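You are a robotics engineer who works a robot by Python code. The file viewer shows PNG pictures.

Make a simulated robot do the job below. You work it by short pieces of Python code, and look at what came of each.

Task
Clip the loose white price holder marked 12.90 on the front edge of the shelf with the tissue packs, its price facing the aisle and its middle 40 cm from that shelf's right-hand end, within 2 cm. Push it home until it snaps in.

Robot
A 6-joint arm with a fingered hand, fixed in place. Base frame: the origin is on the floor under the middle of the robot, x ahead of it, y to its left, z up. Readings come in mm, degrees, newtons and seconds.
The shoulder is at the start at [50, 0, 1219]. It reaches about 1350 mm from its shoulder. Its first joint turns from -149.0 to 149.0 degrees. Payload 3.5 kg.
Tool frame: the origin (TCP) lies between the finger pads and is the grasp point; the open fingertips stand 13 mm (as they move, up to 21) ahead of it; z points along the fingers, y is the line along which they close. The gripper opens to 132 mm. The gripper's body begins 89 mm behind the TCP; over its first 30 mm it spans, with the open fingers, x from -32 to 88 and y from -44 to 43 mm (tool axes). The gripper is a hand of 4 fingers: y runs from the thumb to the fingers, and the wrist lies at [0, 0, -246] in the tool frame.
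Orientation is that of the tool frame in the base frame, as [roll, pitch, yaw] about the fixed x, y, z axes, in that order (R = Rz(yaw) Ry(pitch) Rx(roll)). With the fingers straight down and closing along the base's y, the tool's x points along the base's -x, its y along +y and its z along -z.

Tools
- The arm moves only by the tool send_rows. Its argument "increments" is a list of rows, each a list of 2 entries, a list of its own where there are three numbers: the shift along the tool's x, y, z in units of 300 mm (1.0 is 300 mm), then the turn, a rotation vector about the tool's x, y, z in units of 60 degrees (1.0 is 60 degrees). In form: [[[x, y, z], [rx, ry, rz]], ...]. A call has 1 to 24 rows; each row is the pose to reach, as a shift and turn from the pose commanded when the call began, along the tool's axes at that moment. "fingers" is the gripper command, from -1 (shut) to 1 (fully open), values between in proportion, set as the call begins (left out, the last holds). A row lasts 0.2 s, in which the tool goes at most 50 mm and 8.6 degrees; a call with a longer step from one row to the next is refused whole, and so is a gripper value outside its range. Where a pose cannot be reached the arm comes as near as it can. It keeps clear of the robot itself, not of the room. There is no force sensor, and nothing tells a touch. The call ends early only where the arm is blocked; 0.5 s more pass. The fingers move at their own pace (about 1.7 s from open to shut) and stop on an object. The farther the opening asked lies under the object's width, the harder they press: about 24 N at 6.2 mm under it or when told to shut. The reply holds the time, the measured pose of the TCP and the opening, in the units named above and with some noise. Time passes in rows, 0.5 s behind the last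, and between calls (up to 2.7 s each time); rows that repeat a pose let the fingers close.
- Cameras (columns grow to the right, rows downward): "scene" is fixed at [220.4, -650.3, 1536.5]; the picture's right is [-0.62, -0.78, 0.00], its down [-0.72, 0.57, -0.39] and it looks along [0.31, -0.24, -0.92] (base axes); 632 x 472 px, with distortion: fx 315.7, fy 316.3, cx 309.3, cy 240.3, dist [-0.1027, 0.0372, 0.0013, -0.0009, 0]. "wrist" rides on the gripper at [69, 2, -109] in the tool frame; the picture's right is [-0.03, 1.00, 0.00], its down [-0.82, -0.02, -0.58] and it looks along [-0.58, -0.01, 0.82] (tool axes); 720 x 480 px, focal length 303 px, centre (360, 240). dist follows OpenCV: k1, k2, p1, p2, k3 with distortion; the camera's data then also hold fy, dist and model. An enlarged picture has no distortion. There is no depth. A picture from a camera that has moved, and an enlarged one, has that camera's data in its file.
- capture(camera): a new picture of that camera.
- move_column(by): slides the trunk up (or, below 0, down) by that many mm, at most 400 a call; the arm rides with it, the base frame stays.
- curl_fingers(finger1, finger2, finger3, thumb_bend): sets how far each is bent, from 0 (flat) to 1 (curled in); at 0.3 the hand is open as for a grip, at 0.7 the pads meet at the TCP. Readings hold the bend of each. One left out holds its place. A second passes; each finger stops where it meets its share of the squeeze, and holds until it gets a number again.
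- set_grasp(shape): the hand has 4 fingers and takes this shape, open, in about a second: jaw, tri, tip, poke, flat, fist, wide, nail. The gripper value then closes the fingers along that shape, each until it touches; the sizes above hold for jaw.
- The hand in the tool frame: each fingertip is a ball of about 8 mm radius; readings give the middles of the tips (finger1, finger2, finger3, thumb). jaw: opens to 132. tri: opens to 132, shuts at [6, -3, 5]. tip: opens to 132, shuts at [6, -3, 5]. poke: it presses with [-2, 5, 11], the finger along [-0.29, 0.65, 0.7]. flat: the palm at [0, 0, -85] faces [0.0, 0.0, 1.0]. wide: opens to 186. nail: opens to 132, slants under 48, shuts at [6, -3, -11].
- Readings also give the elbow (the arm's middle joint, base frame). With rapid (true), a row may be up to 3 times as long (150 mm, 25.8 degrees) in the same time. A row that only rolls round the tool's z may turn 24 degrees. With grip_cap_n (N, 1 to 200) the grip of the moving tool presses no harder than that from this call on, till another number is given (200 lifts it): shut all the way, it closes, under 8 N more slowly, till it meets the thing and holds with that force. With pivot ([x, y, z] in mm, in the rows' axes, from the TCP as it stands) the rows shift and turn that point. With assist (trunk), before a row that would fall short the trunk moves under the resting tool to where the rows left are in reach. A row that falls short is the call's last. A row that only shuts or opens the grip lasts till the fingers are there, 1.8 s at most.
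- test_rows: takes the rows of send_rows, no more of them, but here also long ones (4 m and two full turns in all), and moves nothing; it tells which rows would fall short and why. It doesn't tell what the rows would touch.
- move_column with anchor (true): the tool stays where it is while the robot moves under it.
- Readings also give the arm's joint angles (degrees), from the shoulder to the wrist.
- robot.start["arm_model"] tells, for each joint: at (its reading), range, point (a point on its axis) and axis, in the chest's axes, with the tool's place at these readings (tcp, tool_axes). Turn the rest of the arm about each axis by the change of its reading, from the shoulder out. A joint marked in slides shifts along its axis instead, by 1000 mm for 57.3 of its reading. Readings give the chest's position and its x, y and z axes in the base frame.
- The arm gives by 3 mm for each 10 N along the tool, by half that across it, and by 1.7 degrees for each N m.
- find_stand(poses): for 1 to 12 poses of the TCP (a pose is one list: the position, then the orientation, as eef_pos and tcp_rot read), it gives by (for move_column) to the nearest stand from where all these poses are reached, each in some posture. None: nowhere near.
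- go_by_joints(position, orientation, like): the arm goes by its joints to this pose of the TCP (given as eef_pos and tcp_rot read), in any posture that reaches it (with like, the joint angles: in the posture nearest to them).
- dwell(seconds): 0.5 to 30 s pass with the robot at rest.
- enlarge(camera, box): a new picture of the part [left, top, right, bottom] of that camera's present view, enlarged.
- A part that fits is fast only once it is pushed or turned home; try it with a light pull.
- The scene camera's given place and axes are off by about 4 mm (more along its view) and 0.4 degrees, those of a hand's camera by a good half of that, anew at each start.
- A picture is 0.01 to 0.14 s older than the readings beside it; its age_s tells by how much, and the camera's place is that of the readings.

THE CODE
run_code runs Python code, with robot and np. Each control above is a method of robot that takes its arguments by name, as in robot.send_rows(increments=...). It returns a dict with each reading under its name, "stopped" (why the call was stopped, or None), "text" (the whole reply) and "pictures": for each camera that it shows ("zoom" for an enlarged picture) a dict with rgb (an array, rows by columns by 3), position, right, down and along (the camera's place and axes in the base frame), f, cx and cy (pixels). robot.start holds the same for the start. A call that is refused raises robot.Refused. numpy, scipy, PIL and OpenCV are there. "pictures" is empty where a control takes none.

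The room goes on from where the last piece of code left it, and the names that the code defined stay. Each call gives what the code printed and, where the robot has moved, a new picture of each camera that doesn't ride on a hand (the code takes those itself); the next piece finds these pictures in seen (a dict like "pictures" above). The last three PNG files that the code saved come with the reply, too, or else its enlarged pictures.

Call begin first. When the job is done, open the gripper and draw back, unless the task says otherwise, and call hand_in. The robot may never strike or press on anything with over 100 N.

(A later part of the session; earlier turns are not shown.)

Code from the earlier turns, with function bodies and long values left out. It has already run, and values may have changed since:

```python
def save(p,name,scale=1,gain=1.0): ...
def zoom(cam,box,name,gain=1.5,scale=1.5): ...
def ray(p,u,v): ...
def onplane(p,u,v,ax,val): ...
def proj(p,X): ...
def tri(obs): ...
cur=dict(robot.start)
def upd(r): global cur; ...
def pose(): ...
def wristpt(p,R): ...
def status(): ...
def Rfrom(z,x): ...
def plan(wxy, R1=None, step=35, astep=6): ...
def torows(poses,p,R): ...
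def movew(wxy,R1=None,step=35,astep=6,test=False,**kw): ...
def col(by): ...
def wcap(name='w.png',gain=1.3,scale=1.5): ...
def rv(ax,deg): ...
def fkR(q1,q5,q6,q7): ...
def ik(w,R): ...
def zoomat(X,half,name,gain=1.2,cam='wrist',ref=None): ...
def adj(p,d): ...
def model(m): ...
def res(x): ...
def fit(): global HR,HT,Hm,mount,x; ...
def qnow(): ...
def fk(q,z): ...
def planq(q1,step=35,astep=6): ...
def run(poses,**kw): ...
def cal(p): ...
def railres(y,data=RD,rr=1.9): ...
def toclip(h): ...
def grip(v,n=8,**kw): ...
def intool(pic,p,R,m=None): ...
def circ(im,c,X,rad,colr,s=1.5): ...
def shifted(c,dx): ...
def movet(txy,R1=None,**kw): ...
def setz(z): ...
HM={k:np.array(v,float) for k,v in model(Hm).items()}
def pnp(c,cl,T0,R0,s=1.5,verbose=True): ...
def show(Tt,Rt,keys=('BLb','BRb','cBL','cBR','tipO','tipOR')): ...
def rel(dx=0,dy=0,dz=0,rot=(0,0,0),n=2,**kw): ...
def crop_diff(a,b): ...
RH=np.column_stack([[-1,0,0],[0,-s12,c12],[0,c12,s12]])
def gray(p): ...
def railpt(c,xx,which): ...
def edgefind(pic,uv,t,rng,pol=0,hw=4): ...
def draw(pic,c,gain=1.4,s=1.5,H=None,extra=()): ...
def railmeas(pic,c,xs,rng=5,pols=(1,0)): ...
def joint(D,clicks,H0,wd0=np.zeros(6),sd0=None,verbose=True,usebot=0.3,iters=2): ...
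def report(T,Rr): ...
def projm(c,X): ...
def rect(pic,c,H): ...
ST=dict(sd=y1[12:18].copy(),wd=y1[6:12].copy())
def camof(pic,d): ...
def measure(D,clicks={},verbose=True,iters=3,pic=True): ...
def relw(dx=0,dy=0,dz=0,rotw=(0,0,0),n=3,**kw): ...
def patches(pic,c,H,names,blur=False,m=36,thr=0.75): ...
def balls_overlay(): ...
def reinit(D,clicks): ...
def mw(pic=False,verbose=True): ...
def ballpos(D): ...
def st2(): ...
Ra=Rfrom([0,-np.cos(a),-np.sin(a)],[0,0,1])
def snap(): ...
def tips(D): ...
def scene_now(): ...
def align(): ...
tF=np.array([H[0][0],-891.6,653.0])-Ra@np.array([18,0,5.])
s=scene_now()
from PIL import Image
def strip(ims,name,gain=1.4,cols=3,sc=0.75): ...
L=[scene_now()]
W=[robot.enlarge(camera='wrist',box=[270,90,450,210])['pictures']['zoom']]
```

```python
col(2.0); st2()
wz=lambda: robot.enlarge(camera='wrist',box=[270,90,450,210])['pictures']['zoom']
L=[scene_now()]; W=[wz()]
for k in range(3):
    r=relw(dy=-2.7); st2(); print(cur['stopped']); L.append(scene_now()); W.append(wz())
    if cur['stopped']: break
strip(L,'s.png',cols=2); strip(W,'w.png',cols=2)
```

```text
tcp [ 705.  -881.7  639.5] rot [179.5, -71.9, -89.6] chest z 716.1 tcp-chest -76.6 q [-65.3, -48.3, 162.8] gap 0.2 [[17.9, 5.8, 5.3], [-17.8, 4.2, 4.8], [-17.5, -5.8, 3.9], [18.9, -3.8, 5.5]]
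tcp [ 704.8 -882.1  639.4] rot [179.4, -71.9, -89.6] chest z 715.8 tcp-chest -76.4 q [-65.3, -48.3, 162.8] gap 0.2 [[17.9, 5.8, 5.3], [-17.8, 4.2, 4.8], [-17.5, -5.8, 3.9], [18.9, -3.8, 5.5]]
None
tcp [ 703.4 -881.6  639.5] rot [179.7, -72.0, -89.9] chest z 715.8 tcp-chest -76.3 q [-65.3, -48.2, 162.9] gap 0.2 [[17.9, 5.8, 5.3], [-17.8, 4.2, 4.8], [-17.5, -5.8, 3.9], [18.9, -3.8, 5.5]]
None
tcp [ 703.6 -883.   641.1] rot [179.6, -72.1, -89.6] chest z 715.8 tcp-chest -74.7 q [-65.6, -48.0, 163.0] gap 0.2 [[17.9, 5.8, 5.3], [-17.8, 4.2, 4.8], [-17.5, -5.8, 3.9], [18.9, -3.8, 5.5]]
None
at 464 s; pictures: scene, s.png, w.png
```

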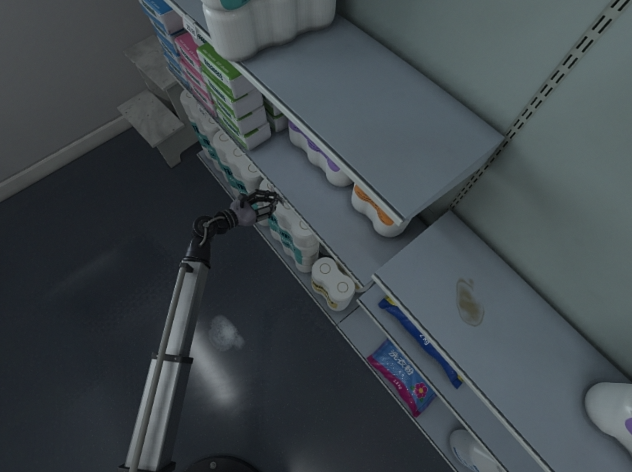

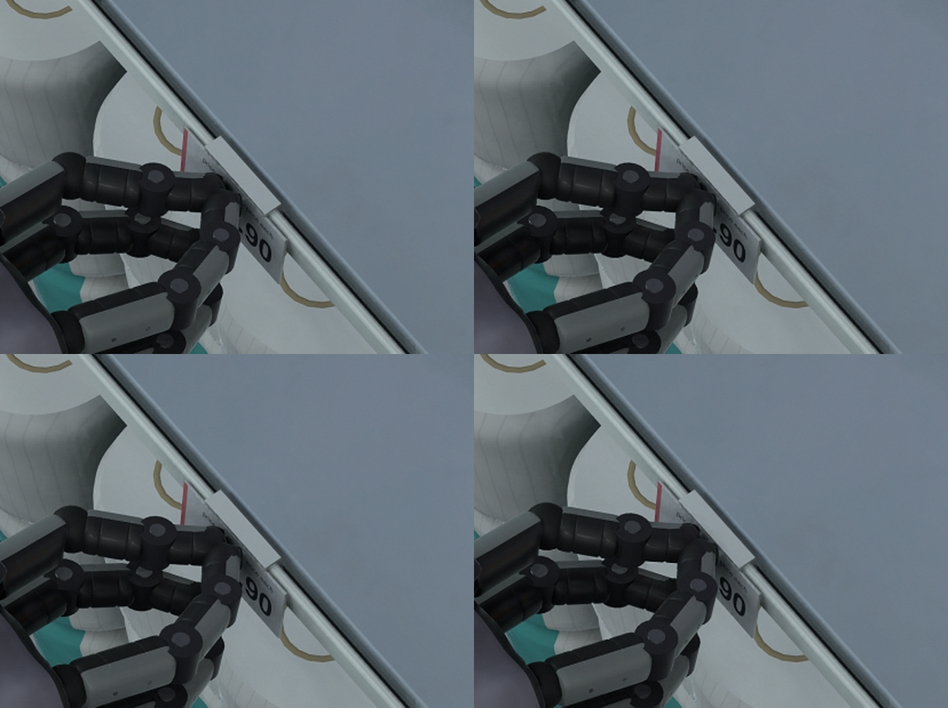

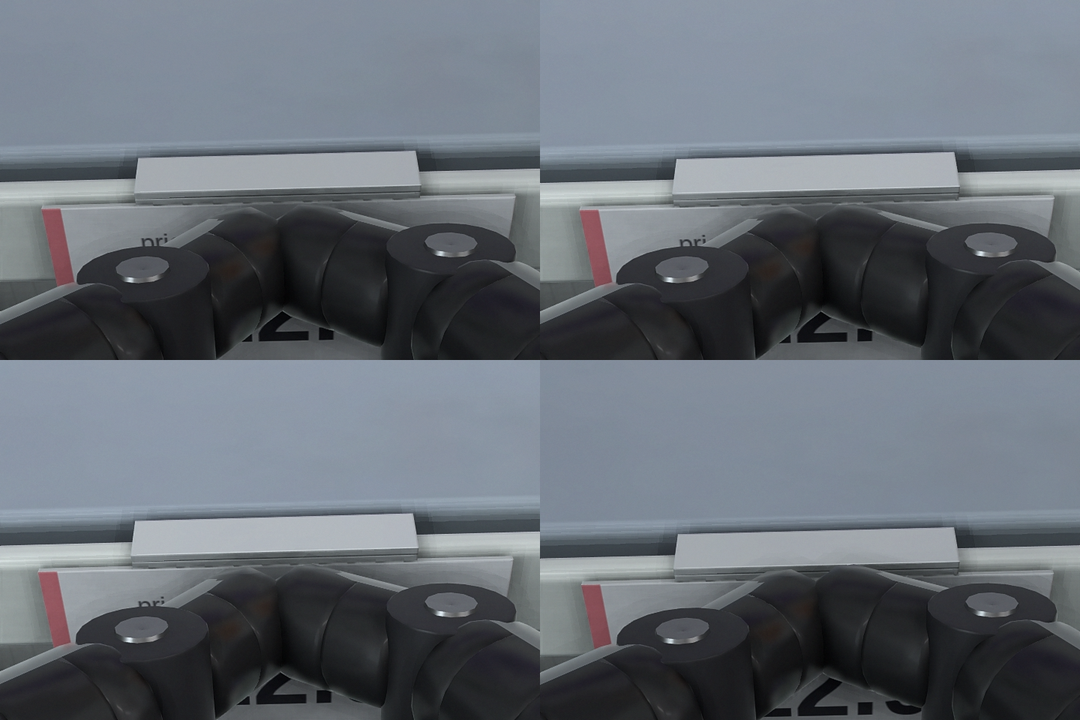

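```python
col(-4.0); st2(); print(cur['stopped'])
L=[scene_now()]; W=[wz()]
r=relw(dy=-2.0); st2(); print(cur['stopped']); L.append(scene_now()); W.append(wz())
r=relw(dy=10.0,n=4); st2(); L.append(scene_now()); W.append(wz())
r=relw(dy=8.0,n=3); st2(); L.append(scene_now()); W.append(wz())
strip(L,'s.png',cols=2); strip(W,'w.png',cols=2)
```

```text
tcp [ 703.  -884.1  640.5] rot [179.2, -72.5, -89.2] chest z 712.3 tcp-chest -71.8 q [-65.9, -47.9, 163.0] gap 0.2 [[17.9, 5.8, 5.3], [-17.8, 4.2, 4.8], [-17.5, -5.8, 3.9], [18.9, -3.8, 5.5]]
None
tcp [ 703.  -884.2  640.5] rot [179.3, -72.5, -89.3] chest z 712.3 tcp-chest -71.8 q [-66.0, -47.9, 163.1] gap 0.2 [[17.9, 5.8, 5.3], [-17.8, 4.2, 4.8], [-17.5, -5.8, 3.9], [18.9, -3.8, 5.5]]
None
tcp [ 703.  -880.9  637.2] rot [179.3, -71.7, -89.5] chest z 712.7 tcp-chest -75.5 q [-65.3, -48.2, 162.7] gap 0.2 [[17.9, 5.8, 5.3], [-17.8, 4.2, 4.8], [-17.5, -5.8, 3.9], [18.9, -3.8, 5.5]]
tcp [ 702.6 -874.5  635.4] rot [179.4, -71.6, -89.6] chest z 712.8 tcp-chest -77.4 q [-65.2, -48.6, 162.8] gap 0.2 [[17.9, 5.8, 5.3], [-17.8, 4.2, 4.8], [-17.5, -5.8, 3.9], [18.9, -3.8, 5.5]]
at 467 s; pictures: scene, s.png, w.png
```

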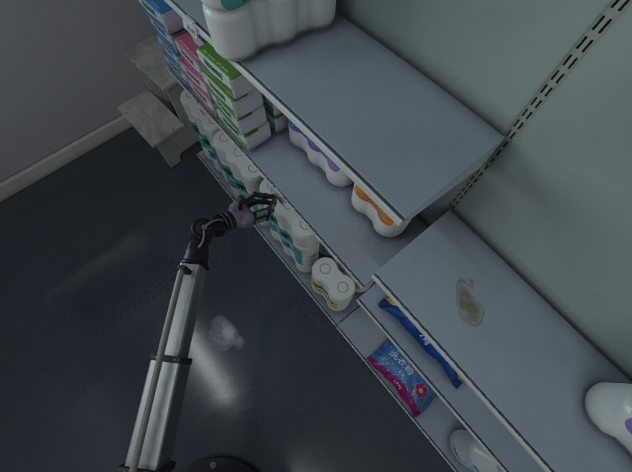

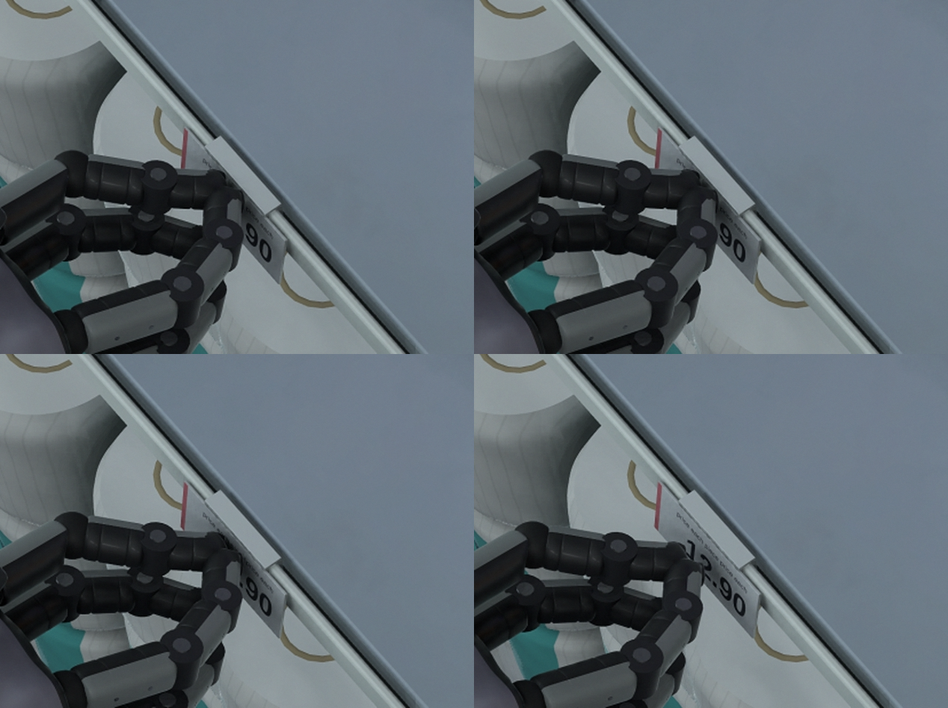

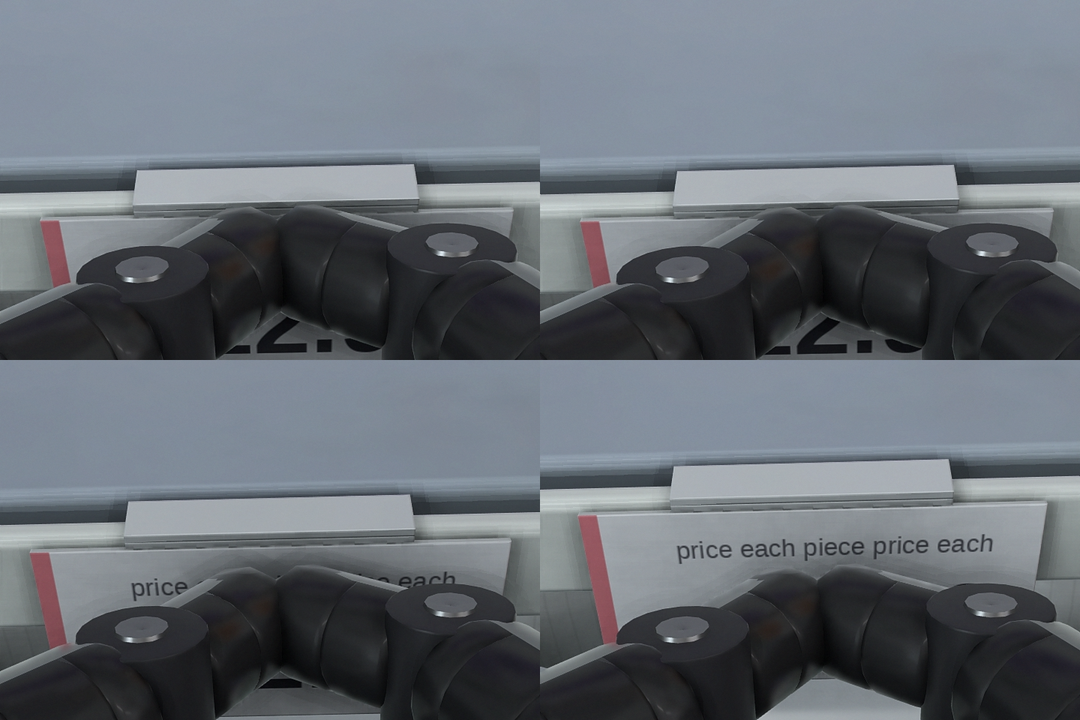

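```python
relw(dy=6.0); grip(0.33,n=8); p,R=pose(); col(616.9-p[2]); st2()
movet([703.5,-880],Ra); st2()
ST['H']=(np.array([703,-903.8,658.0]),RH.copy())
print(RH)
D,H=mw(pic=True)
s0=scene_now(); save(s0,'s.png',1,1.4)
```

```text
tcp [ 702.7 -868.1  617. ] rot [179.4, -71.7, -89.6] chest z 693.5 tcp-chest -76.5 q [-65.5, -48.8, 163.1] gap 86.6 [[17.7, 51.3, 5.1], [-18.4, 51.8, 4.7], [-17.0, -52.2, 5.2], [17.6, -51.5, 5.4]]
tcp [ 703.7 -879.2  617.5] rot [-179.3, -72.0, -90.9] chest z 693.6 tcp-chest -76.1 q [-65.4, -48.1, 163.3] gap 86.6 [[17.7, 51.3, 5.1], [-18.4, 51.8, 4.7], [-17.0, -52.2, 5.2], [17.6, -51.5, 5.4]]
[[-1.    0.    0.  ]
 [ 0.   -0.21  0.98]
 [ 0.    0.98  0.21]]
cost 2.8 151 patches 9 ['d2', 'd9', 'd0', 'p4', 'p5'] in-hand change [-0.14 -0.1   0.2   0.13  0.05 -0.09] wd [ 0.36  0.13 -0.14 -0.03 -0.03 -0.05]
end -21 mouth y offset -0.20 back tip above rail -8.91 front tip -7.89 to seat -0.09
end 21 mouth y offset -0.26 back tip above rail -8.98 front tip -7.96 to seat -0.16
x 702.8923646947776 rot err (base xyz) [-0.11 -0.09  0.09]
at 473 s; pictures: scene, o2.png, z1.png, s.png
```

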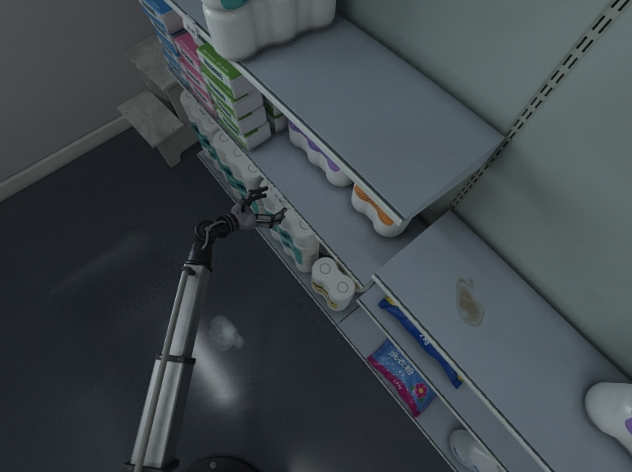

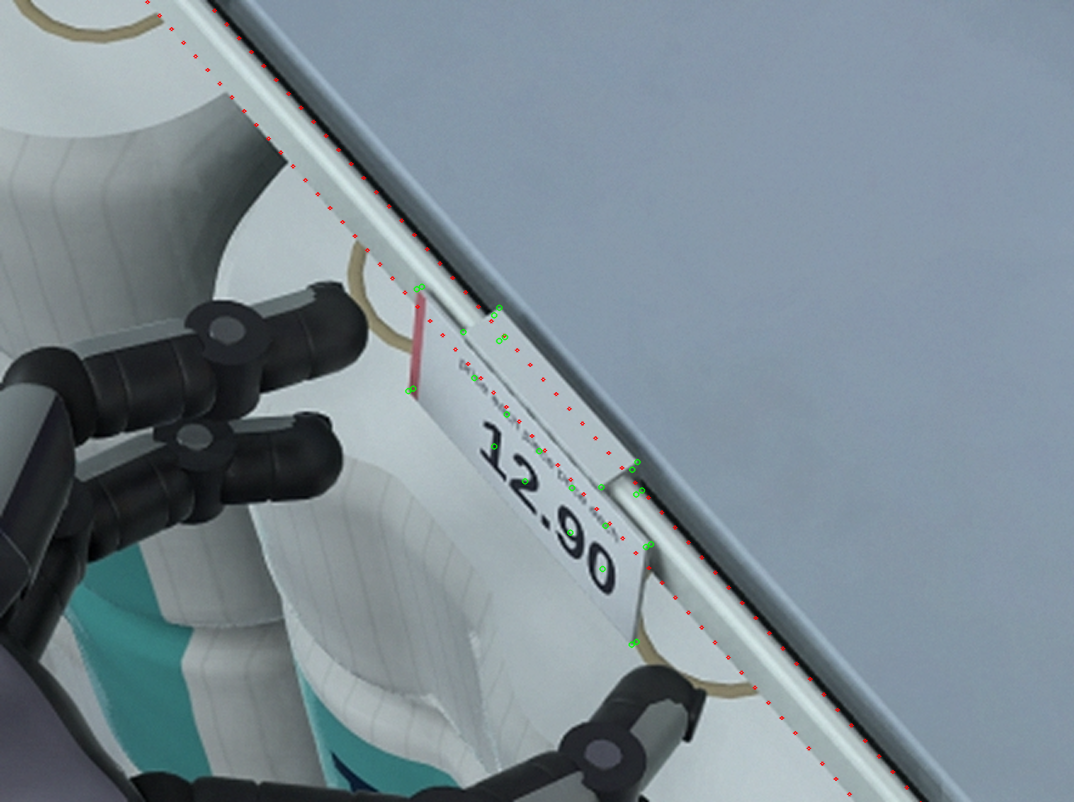

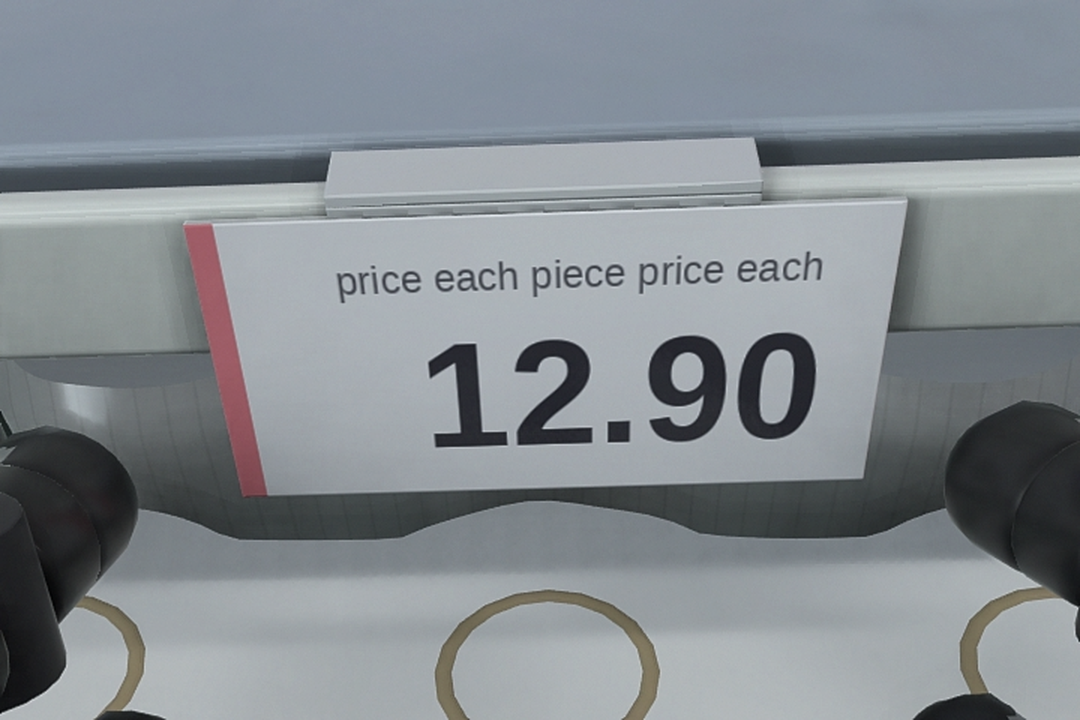

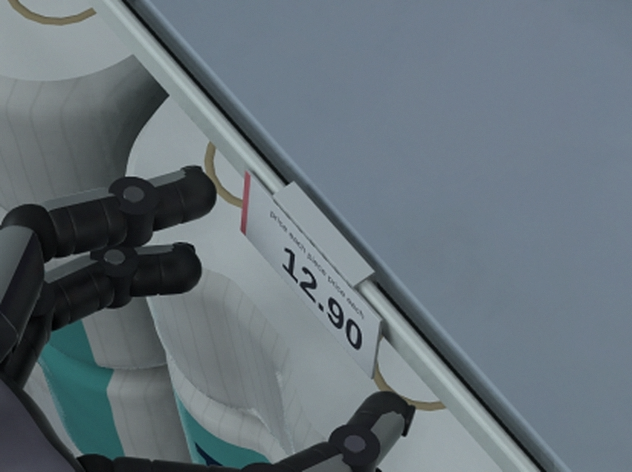

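```python
movet([702.9,-887.3],Ra); st2()
D,H=mw(); tips(D)
```

```text
tcp [ 702.6 -887.9  615.8] rot [179.9, -72.3, -89.8] chest z 690.6 tcp-chest -74.8 q [-65.6, -47.5, 162.9] gap 86.6 [[17.7, 51.3, 5.1], [-18.4, 51.8, 4.7], [-17.0, -52.2, 5.2], [17.6, -51.5, 5.4]]
cost 2.8 151 patches 9 ['d2', 'd9', 'd0', 'p4', 'p5'] in-hand change [-1.11  0.4   0.91  0.06 -0.04  0.03] wd [ 0.48 -0.35 -0.9   0.01 -0.08 -0.02]
end -21 mouth y offset -0.18 back tip above rail -8.90 front tip -7.89 to seat -0.08
end 21 mouth y offset -0.26 back tip above rail -8.98 front tip -7.97 to seat -0.16
x 703.6984041055633 rot err (base xyz) [-0.17 -0.12  0.12]
f1 world [ 652.83 -899.2   630.89] in plate frame [ 50.91 -27.26  -0.95] by readings [ 52.41 -27.21   0.05]
th world [ 755.63 -899.27  630.65] in plate frame [-51.89 -27.64  -1.32] by readings [-50.39 -27.59  -0.32]
at 474 s; pictures: scene, 793_zoom.png, 794_zoom.png, 795_zoom.png
```

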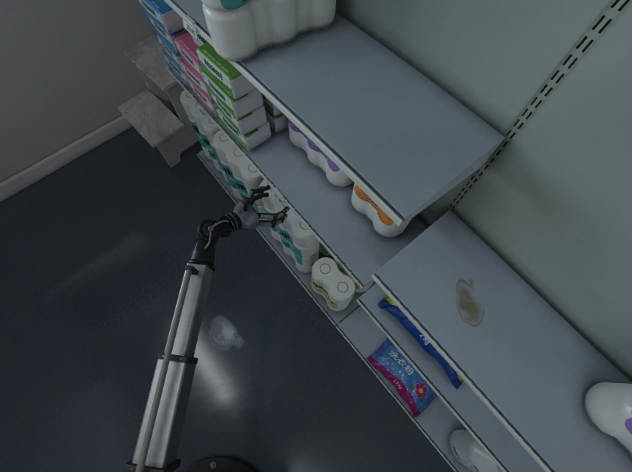

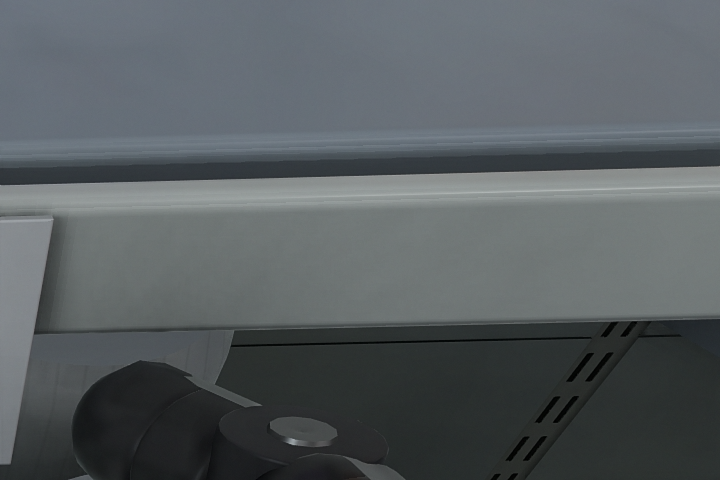

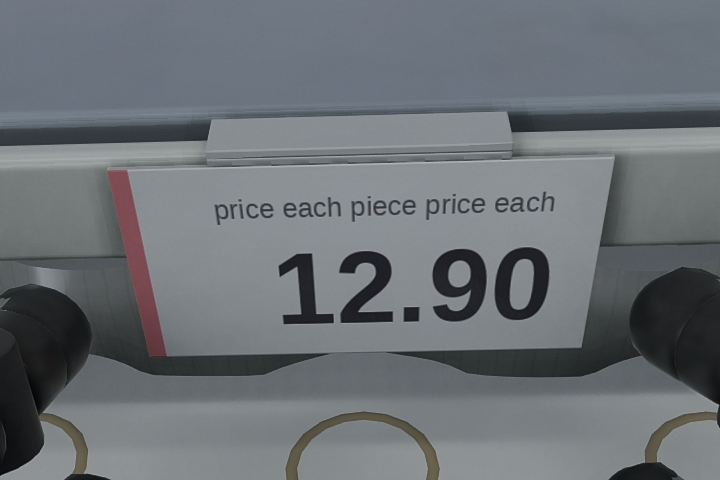

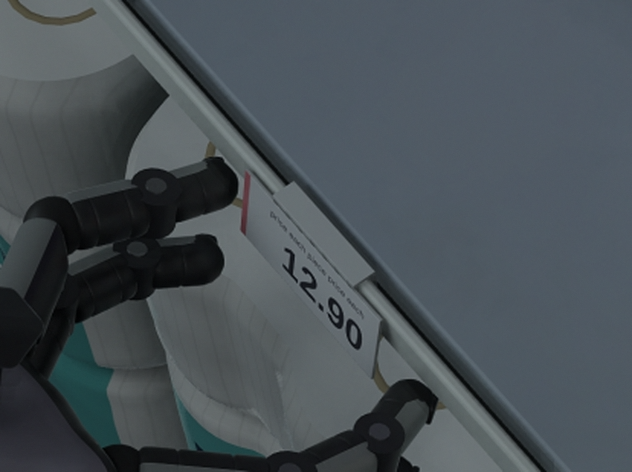

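```python
relw(dy=1.5); col(1.8); st2()
D,H=mw(); tips(D)
L=[D['s']]; W=[D['wh']]
grip(-1,n=20,grip_cap_n=2); st2()
D,H=mw(); tips(D); L.append(D['s']); W.append(D['wh'])
strip(L,'s.png',cols=2); strip(W,'w.png',cols=2)
```

```text
tcp [ 703.7 -885.1  618.1] rot [179.9, -72.1, -89.7] chest z 693.1 tcp-chest -75.0 q [-65.3, -47.6, 162.8] gap 86.6 [[17.7, 51.3, 5.1], [-18.4, 51.8, 4.7], [-17.0, -52.2, 5.2], [17.6, -51.5, 5.4]]
cost 2.5 151 patches 9 ['d2', 'd9', 'd0', 'p4', 'p5'] in-hand change [ 1.32 -0.34  0.7  -0.08 -0.09  0.08] wd [ 0.25  0.29 -0.69 -0.   -0.1   0.  ]
end -21 mouth y offset -0.20 back tip above rail -8.92 front tip -7.90 to seat -0.10
end 21 mouth y offset -0.29 back tip above rail -9.00 front tip -7.98 to seat -0.18
x 702.3369179750435 rot err (base xyz) [-0.09 -0.11  0.11]
f1 world [ 651.55 -897.71  634.43] in plate frame [ 50.82 -24.1    1.23] by readings [ 49.92 -25.55   3.1 ]
th world [ 754.35 -897.6   634.19] in plate frame [-51.98 -24.51   1.05] by readings [-52.88 -25.95   2.93]
tcp [ 703.7 -885.1  617.8] rot [179.9, -72.1, -89.7] chest z 692.9 tcp-chest -75.1 q [-65.3, -47.6, 162.8] gap 44.5 [[18.0, 38.6, 4.2], [-18.0, 7.7, 5.0], [-17.9, -5.1, 6.5], [17.8, -44.5, 4.7]]
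cost 2.4 150 patches 9 ['d2', 'd9', 'd0', 'p4', 'p5'] in-hand change [-2.96  0.16  0.51  4.5  -0.08  0.02] wd [ 0.34  0.4  -0.66 -0.02 -0.11 -0.  ]
end -21 mouth y offset -0.22 back tip above rail -8.46 front tip -7.88 to seat 0.12
end 21 mouth y offset -0.30 back tip above rail -8.58 front tip -8.00 to seat -0.00
x 705.195974179991 rot err (base xyz) [-4.58 -0.17  0.1 ]
f1 world [ 664.16 -896.94  634.69] in plate frame [ 41.09 -23.5    3.36] by readings [ 40.11 -24.81   5.38]
th world [ 747.26 -897.05  634.3 ] in plate frame [-42.01 -24.09   3.01] by readings [-42.99 -25.4    5.03]
at 480 s; pictures: scene, s.png, w.png
```

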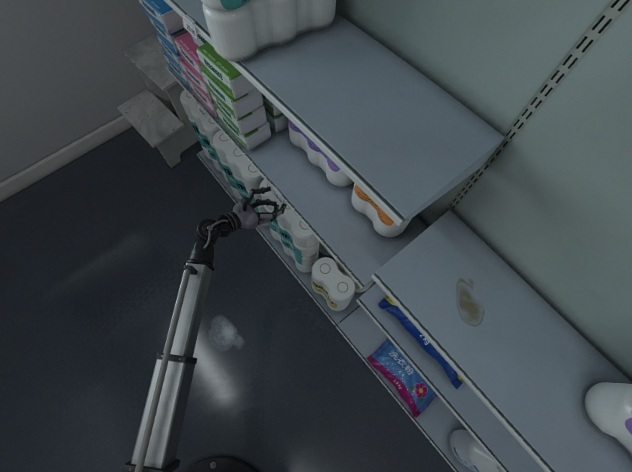

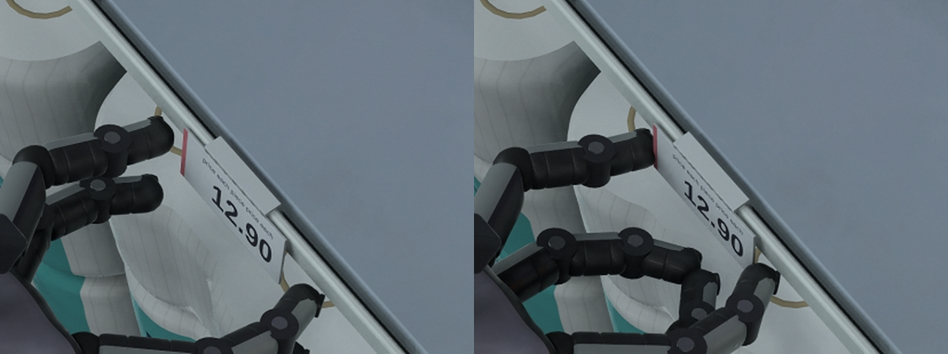

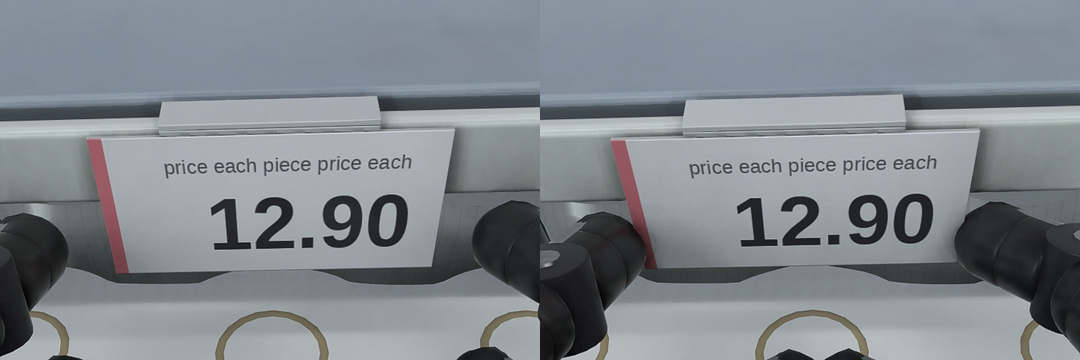

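```python
grip(0.33,n=6); relw(dy=-3.0); st2()
D,H=mw(); tips(D)
L=[D['s']]; W=[D['wh']]
grip(-1,n=16,grip_cap_n=4); st2()
D,H=mw(); tips(D); L.append(D['s']); W.append(D['wh'])
strip(L,'s.png',cols=2); strip(W,'w.png',cols=2)
```

```text
tcp [ 704.3 -889.3  619.1] rot [179.9, -72.0, -89.7] chest z 692.9 tcp-chest -73.8 q [-65.3, -47.5, 162.7] gap 88.5 [[17.9, 52.0, 4.6], [-17.8, 51.5, 5.0], [-18.3, -51.8, 5.1], [17.8, -51.9, 5.0]]
cost 2.4 151 patches 9 ['d2', 'd9', 'd0', 'p4', 'p5'] in-hand change [-1.44  0.02 -0.63 -0.22 -0.05  0.19] wd [ 0.55  0.    0.65 -0.   -0.13  0.07]
end -21 mouth y offset -0.18 back tip above rail -8.51 front tip -7.91 to seat 0.08
end 21 mouth y offset -0.26 back tip above rail -8.60 front tip -7.99 to seat -0.00
x 706.3012194540646 rot err (base xyz) [-4.36 -0.12  0.1 ]
f1 world [ 651.67 -899.98  634.19] in plate frame [ 54.67 -23.62   0.2 ] by readings [ 54.   -23.16   0.86]
th world [ 755.57 -899.96  633.91] in plate frame [-49.23 -24.08  -0.03] by readings [-49.9  -23.63   0.63]
tcp [ 704.2 -889.2  619.1] rot [179.9, -72.0, -89.7] chest z 692.9 tcp-chest -73.8 q [-65.3, -47.5, 162.7] gap 44.1 [[18.1, 40.2, 4.5], [-17.9, 7.1, 5.0], [-18.2, -4.5, 5.2], [17.7, -42.2, 5.1]]
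cost 2.3 151 patches 9 ['d2', 'd9', 'd0', 'p4', 'p5'] in-hand change [ 1.08 -0.04 -0.66  0.06 -0.02  0.16] wd [ 0.51 -0.    0.63 -0.01 -0.14  0.07]
end -21 mouth y offset -0.18 back tip above rail -8.50 front tip -7.90 to seat 0.09
end 21 mouth y offset -0.27 back tip above rail -8.58 front tip -7.99 to seat 0.01
x 704.9329126266384 rot err (base xyz) [-4.41 -0.12  0.12]
f1 world [ 663.41 -899.89  634.43] in plate frame [ 41.56 -23.42   0.33] by readings [ 40.92 -23.     1.06]
th world [ 745.81 -900.05  633.82] in plate frame [-40.84 -24.14  -0.11] by readings [-41.47 -23.72   0.63]
at 488 s; pictures: scene, s.png, w.png
```

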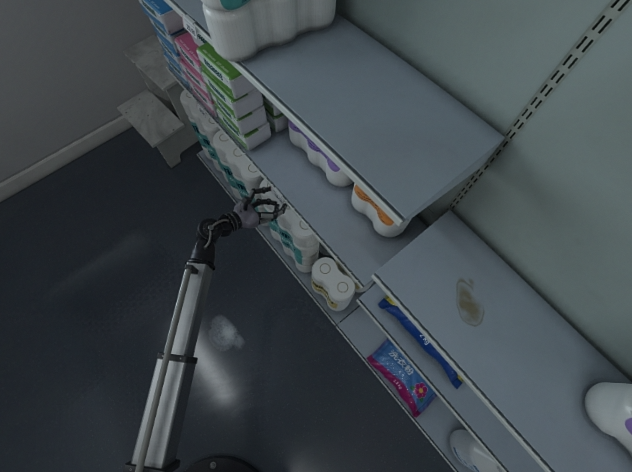

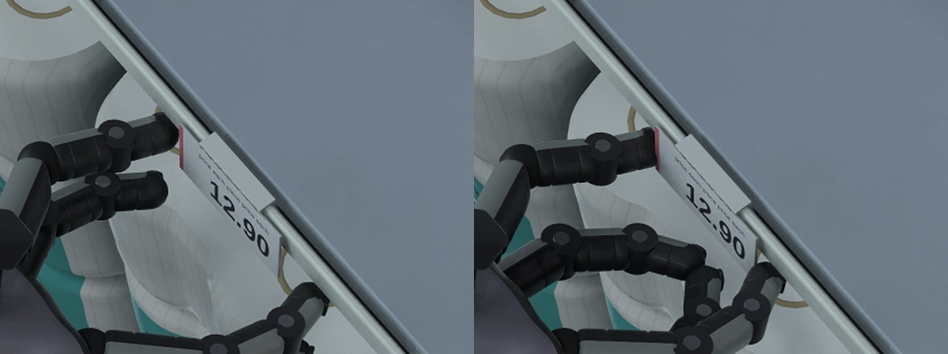

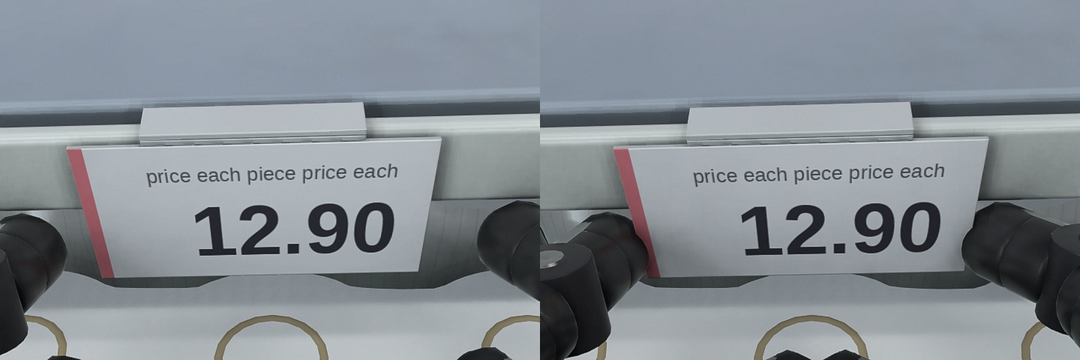

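```python
def brief(tag=''):
    import io,contextlib
    b=io.StringIO()
    with contextlib.redirect_stdout(b):
        D,H=mw(); tips(D)
    t=b.getvalue().split('\n')
    print(tag,'chest',cur['chest position'][2] if 'chest position' in cur else '', '|',t[1][8:],'|',t[2].split('to seat')[1],'|',t[3],'|',t[4].split('in plate frame')[1].split('by')[0],t[5].split('in plate frame')[1].split('by')[0], '|', t[0][:9])
    return D
relw(dy=1.7); D=brief('y'); L=[D['s']]; W=[D['wh']]
for k in range(3):
    col(2.0); D=brief('up%d'%k); L.append(D['s']); W.append(D['wh'])
strip(L,'s.png',cols=2); strip(W,'w.png',cols=2)
```

```text
y chest 692.9 | mouth y offset 0.09 back tip above rail -8.76 front tip -7.95 to seat -0.05 |  -0.11 | x 704.2117237078013 rot err (base xyz) [-2.19 -0.09  0.09] |  [ 41.52 -23.75   0.56]   [-40.88 -24.43   0.16]  | cost 2.5 
up0 chest 697.4 | mouth y offset 0.17 back tip above rail -7.08 front tip -6.24 to seat 1.65 |  1.62 | x 703.118930107155 rot err (base xyz) [-1.88 -0.05  0.02] |  [ 41.52 -23.42   0.4 ]   [-40.88 -23.94  -0.04]  | cost 2.4 
up1 chest 696.5 | mouth y offset 0.27 back tip above rail -6.13 front tip -4.99 to seat 2.76 |  2.70 | x 704.002568027054 rot err (base xyz) [ 1.11 -0.08 -0.05] |  [ 41.35 -23.8    0.43]   [-41.06 -24.26   0.21]  | cost 2.3 
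up2 chest 700.5 | mouth y offset 0.25 back tip above rail -5.93 front tip -4.79 to seat 2.96 |  2.92 | x 704.1281574845449 rot err (base xyz) [ 1.12 -0.05 -0.11] |  [ 41.32 -23.77   0.37]   [-41.08 -23.91   0.12]  | cost 2.1
at 490 s; pictures: scene, s.png, w.png
```

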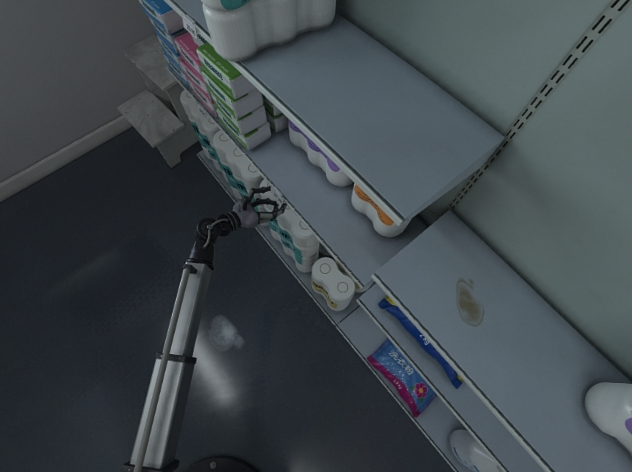

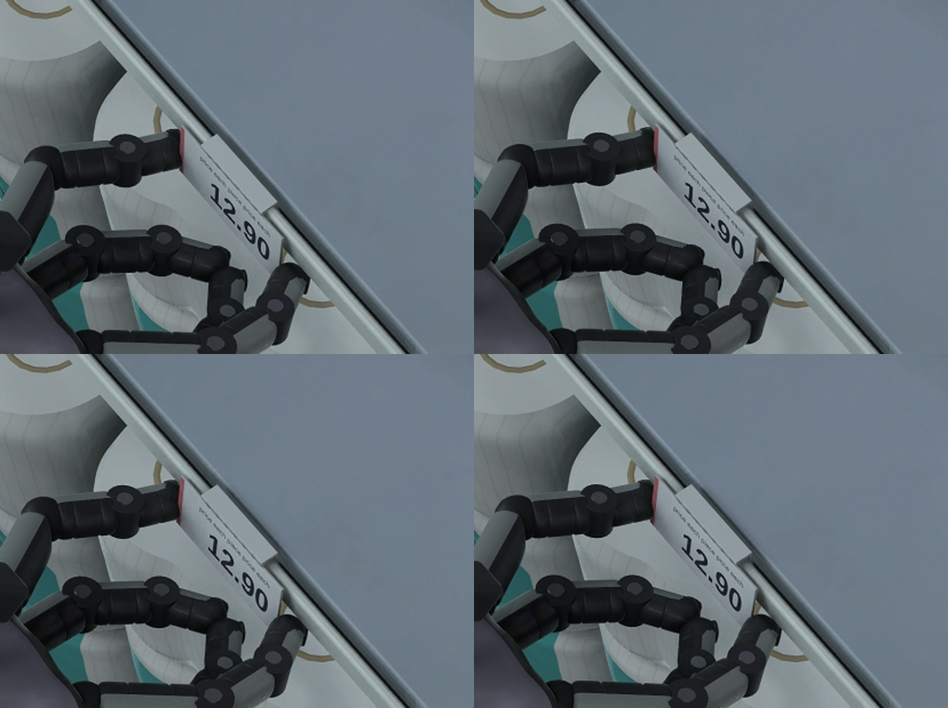

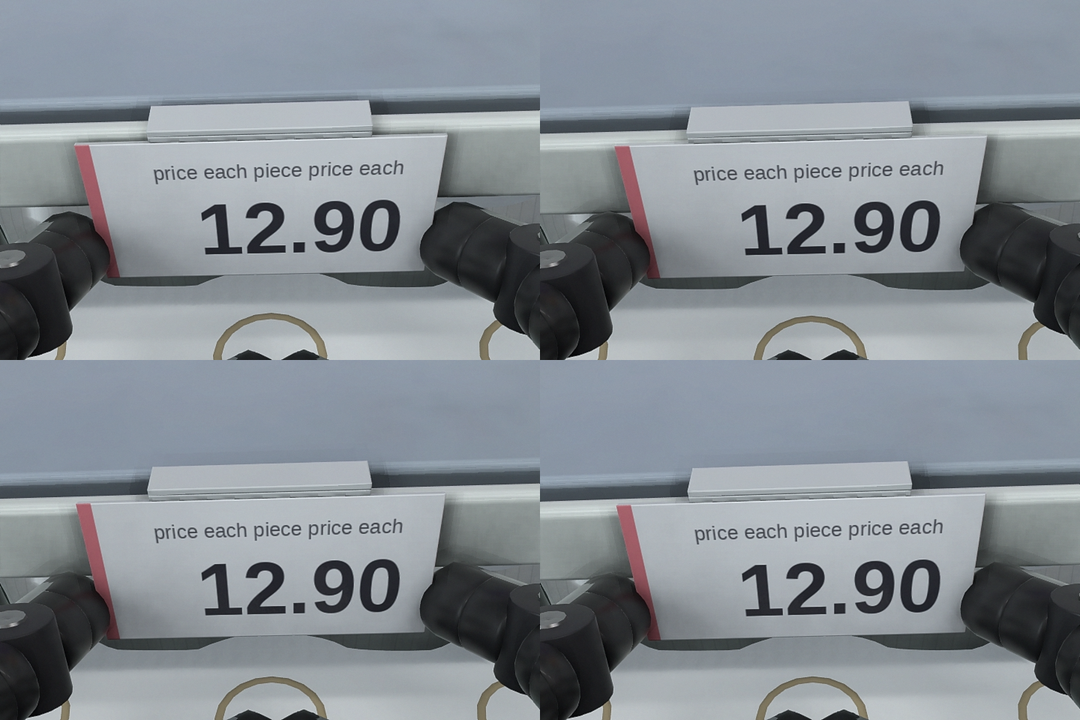

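```python
st2()
col(-3.0); D=brief('dn'); st2(); L=[D['s']]; W=[D['wh']]
grip(0.33,n=6); D=brief('open'); st2(); L.append(D['s']); W.append(D['wh'])
relw(dy=8); D=brief('back'); st2(); L.append(D['s']); W.append(D['wh'])
strip(L,'s.png',cols=2); strip(W,'w.png',cols=2)
```

```text
tcp [ 703.4 -887.   622.6] rot [-179.0, -71.8, -90.9] chest z 700.5 tcp-chest -77.9 q [-65.1, -47.7, 163.0] gap 43.6 [[18.1, 40.2, 4.5], [-17.9, 7.1, 5.0], [-18.2, -4.5, 5.2], [17.7, -42.2, 5.1]]
dn chest 700.7 | mouth y offset 0.20 back tip above rail -5.97 front tip -4.84 to seat 2.91 |  2.89 | x 704.9688011506286 rot err (base xyz) [ 1.05 -0.03 -0.18] |  [ 41.4  -23.47   0.2 ]   [-41.  -23.7  -0.1]  | cost 2.4 
tcp [ 703.5 -887.1  622.5] rot [-179.3, -71.7, -90.7] chest z 700.7 tcp-chest -78.2 q [-64.9, -47.8, 162.8] gap 43.6 [[18.1, 40.2, 4.5], [-17.9, 7.1, 5.0], [-18.2, -4.5, 5.2], [17.7, -42.2, 5.1]]
open chest 698.1 | mouth y offset -0.22 back tip above rail -8.52 front tip -7.93 to seat 0.07 |  -0.01 | x 704.2429401538196 rot err (base xyz) [-4.44 -0.12  0.11] |  [ 50.11 -20.72   2.25]   [-48.49 -19.84   1.11]  | cost 2.4 
tcp [ 703.1 -887.   623.6] rot [-179.9, -72.1, -90.0] chest z 698.1 tcp-chest -74.5 q [-65.3, -47.6, 162.8] gap 80.8 [[18.0, 48.5, 4.8], [-18.3, 47.6, 5.9], [-17.9, -46.6, 5.5], [19.2, -50.1, 5.7]]
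back chest 698.1 | mouth y offset -0.15 back tip above rail -8.49 front tip -7.90 to seat 0.10 |  -0.01 | x 703.7697043222597 rot err (base xyz) [-4.46 -0.15  0.17] |  [ 52.92 -20.8   10.07]   [-49.98 -21.2    8.41]  | cost 2.7 
tcp [ 703.  -878.9  622.3] rot [180.0, -72.2, -89.9] chest z 698.1 tcp-chest -75.8 q [-65.5, -47.8, 163.0] gap 86.9 [[18.8, 51.6, 5.1], [-17.9, 51.3, 5.7], [-18.7, -50.7, 5.5], [18.9, -51.3, 6.6]]
at 494 s; pictures: scene, s.png, w.png
```

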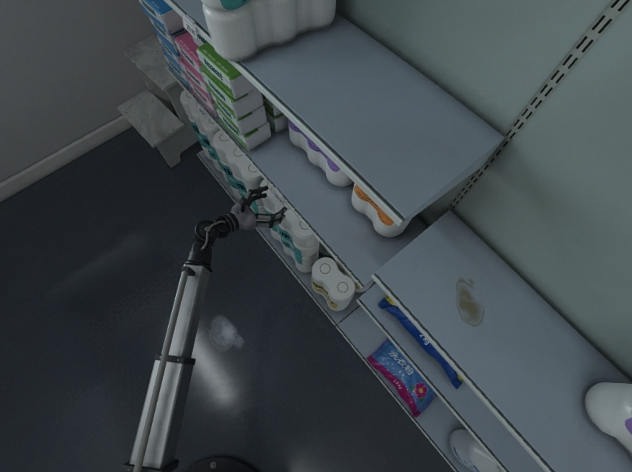

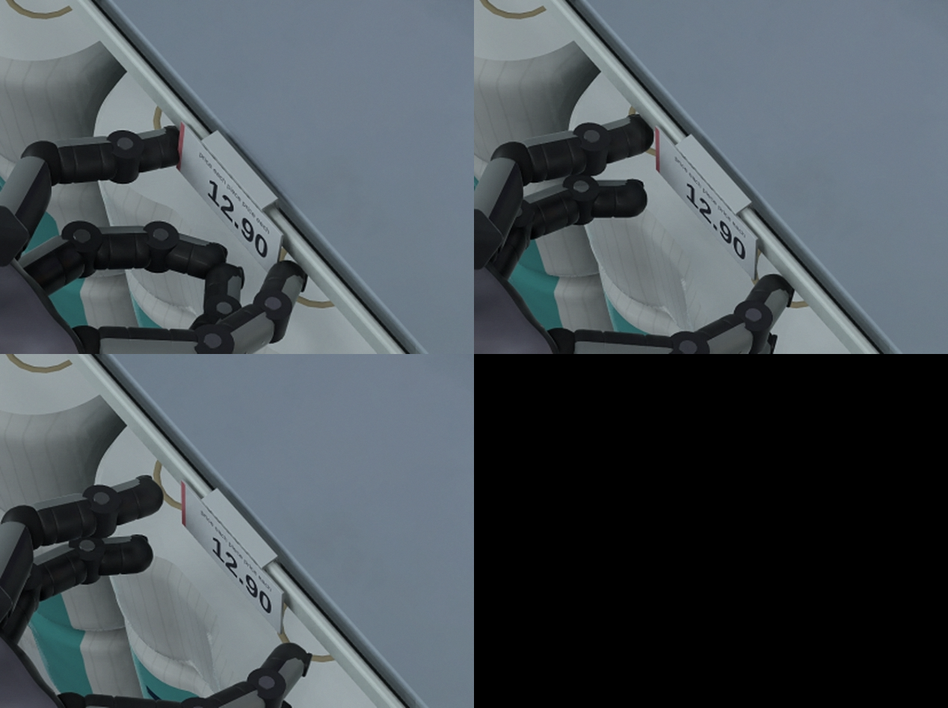

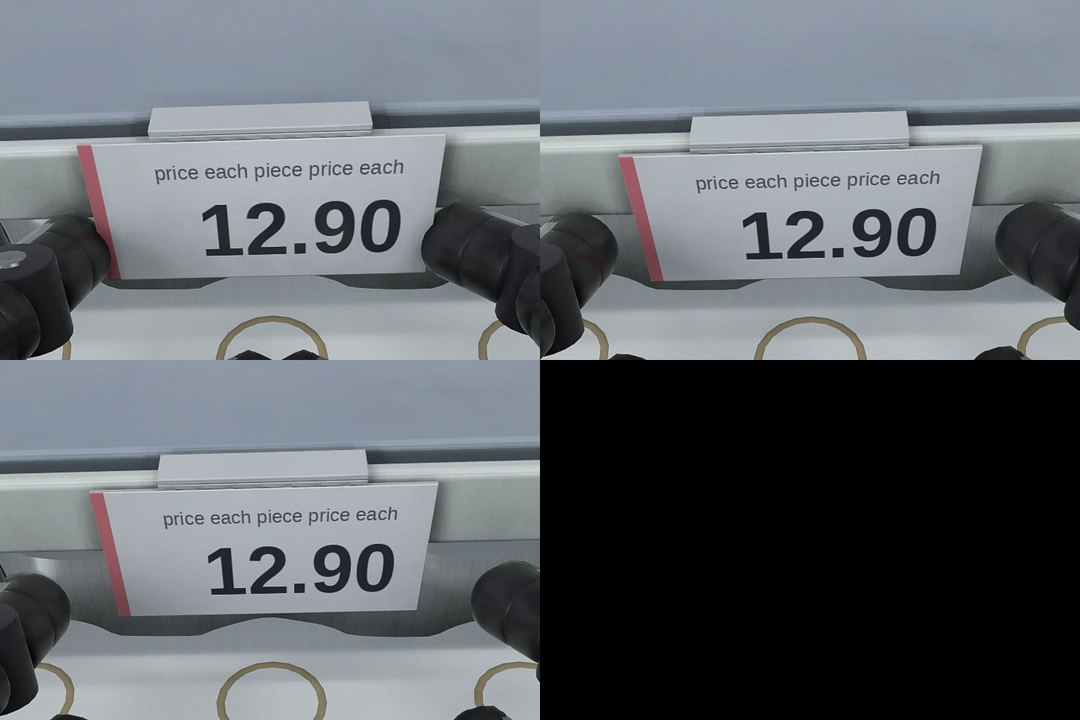

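```python
relw(dy=40,n=3); st2()
zoom('scene',[130,0,330,150],'a.png',1.8)
zoom('scene',[260,90,460,240],'b.png',1.8)
zoom('scene',[330,240,632,466],'c.png',1.8)
```

```text
tcp [ 704.5 -839.   621.4] rot [180.0, -72.2, -89.9] chest z 698.1 tcp-chest -76.7 q [-66.2, -49.5, 164.0] gap 87.0 [[18.8, 51.6, 5.1], [-17.8, 52.4, 6.0], [-18.7, -50.7, 5.5], [18.9, -51.3, 6.6]]
at 495 s; pictures: scene, a.png, b.png, c.png
```

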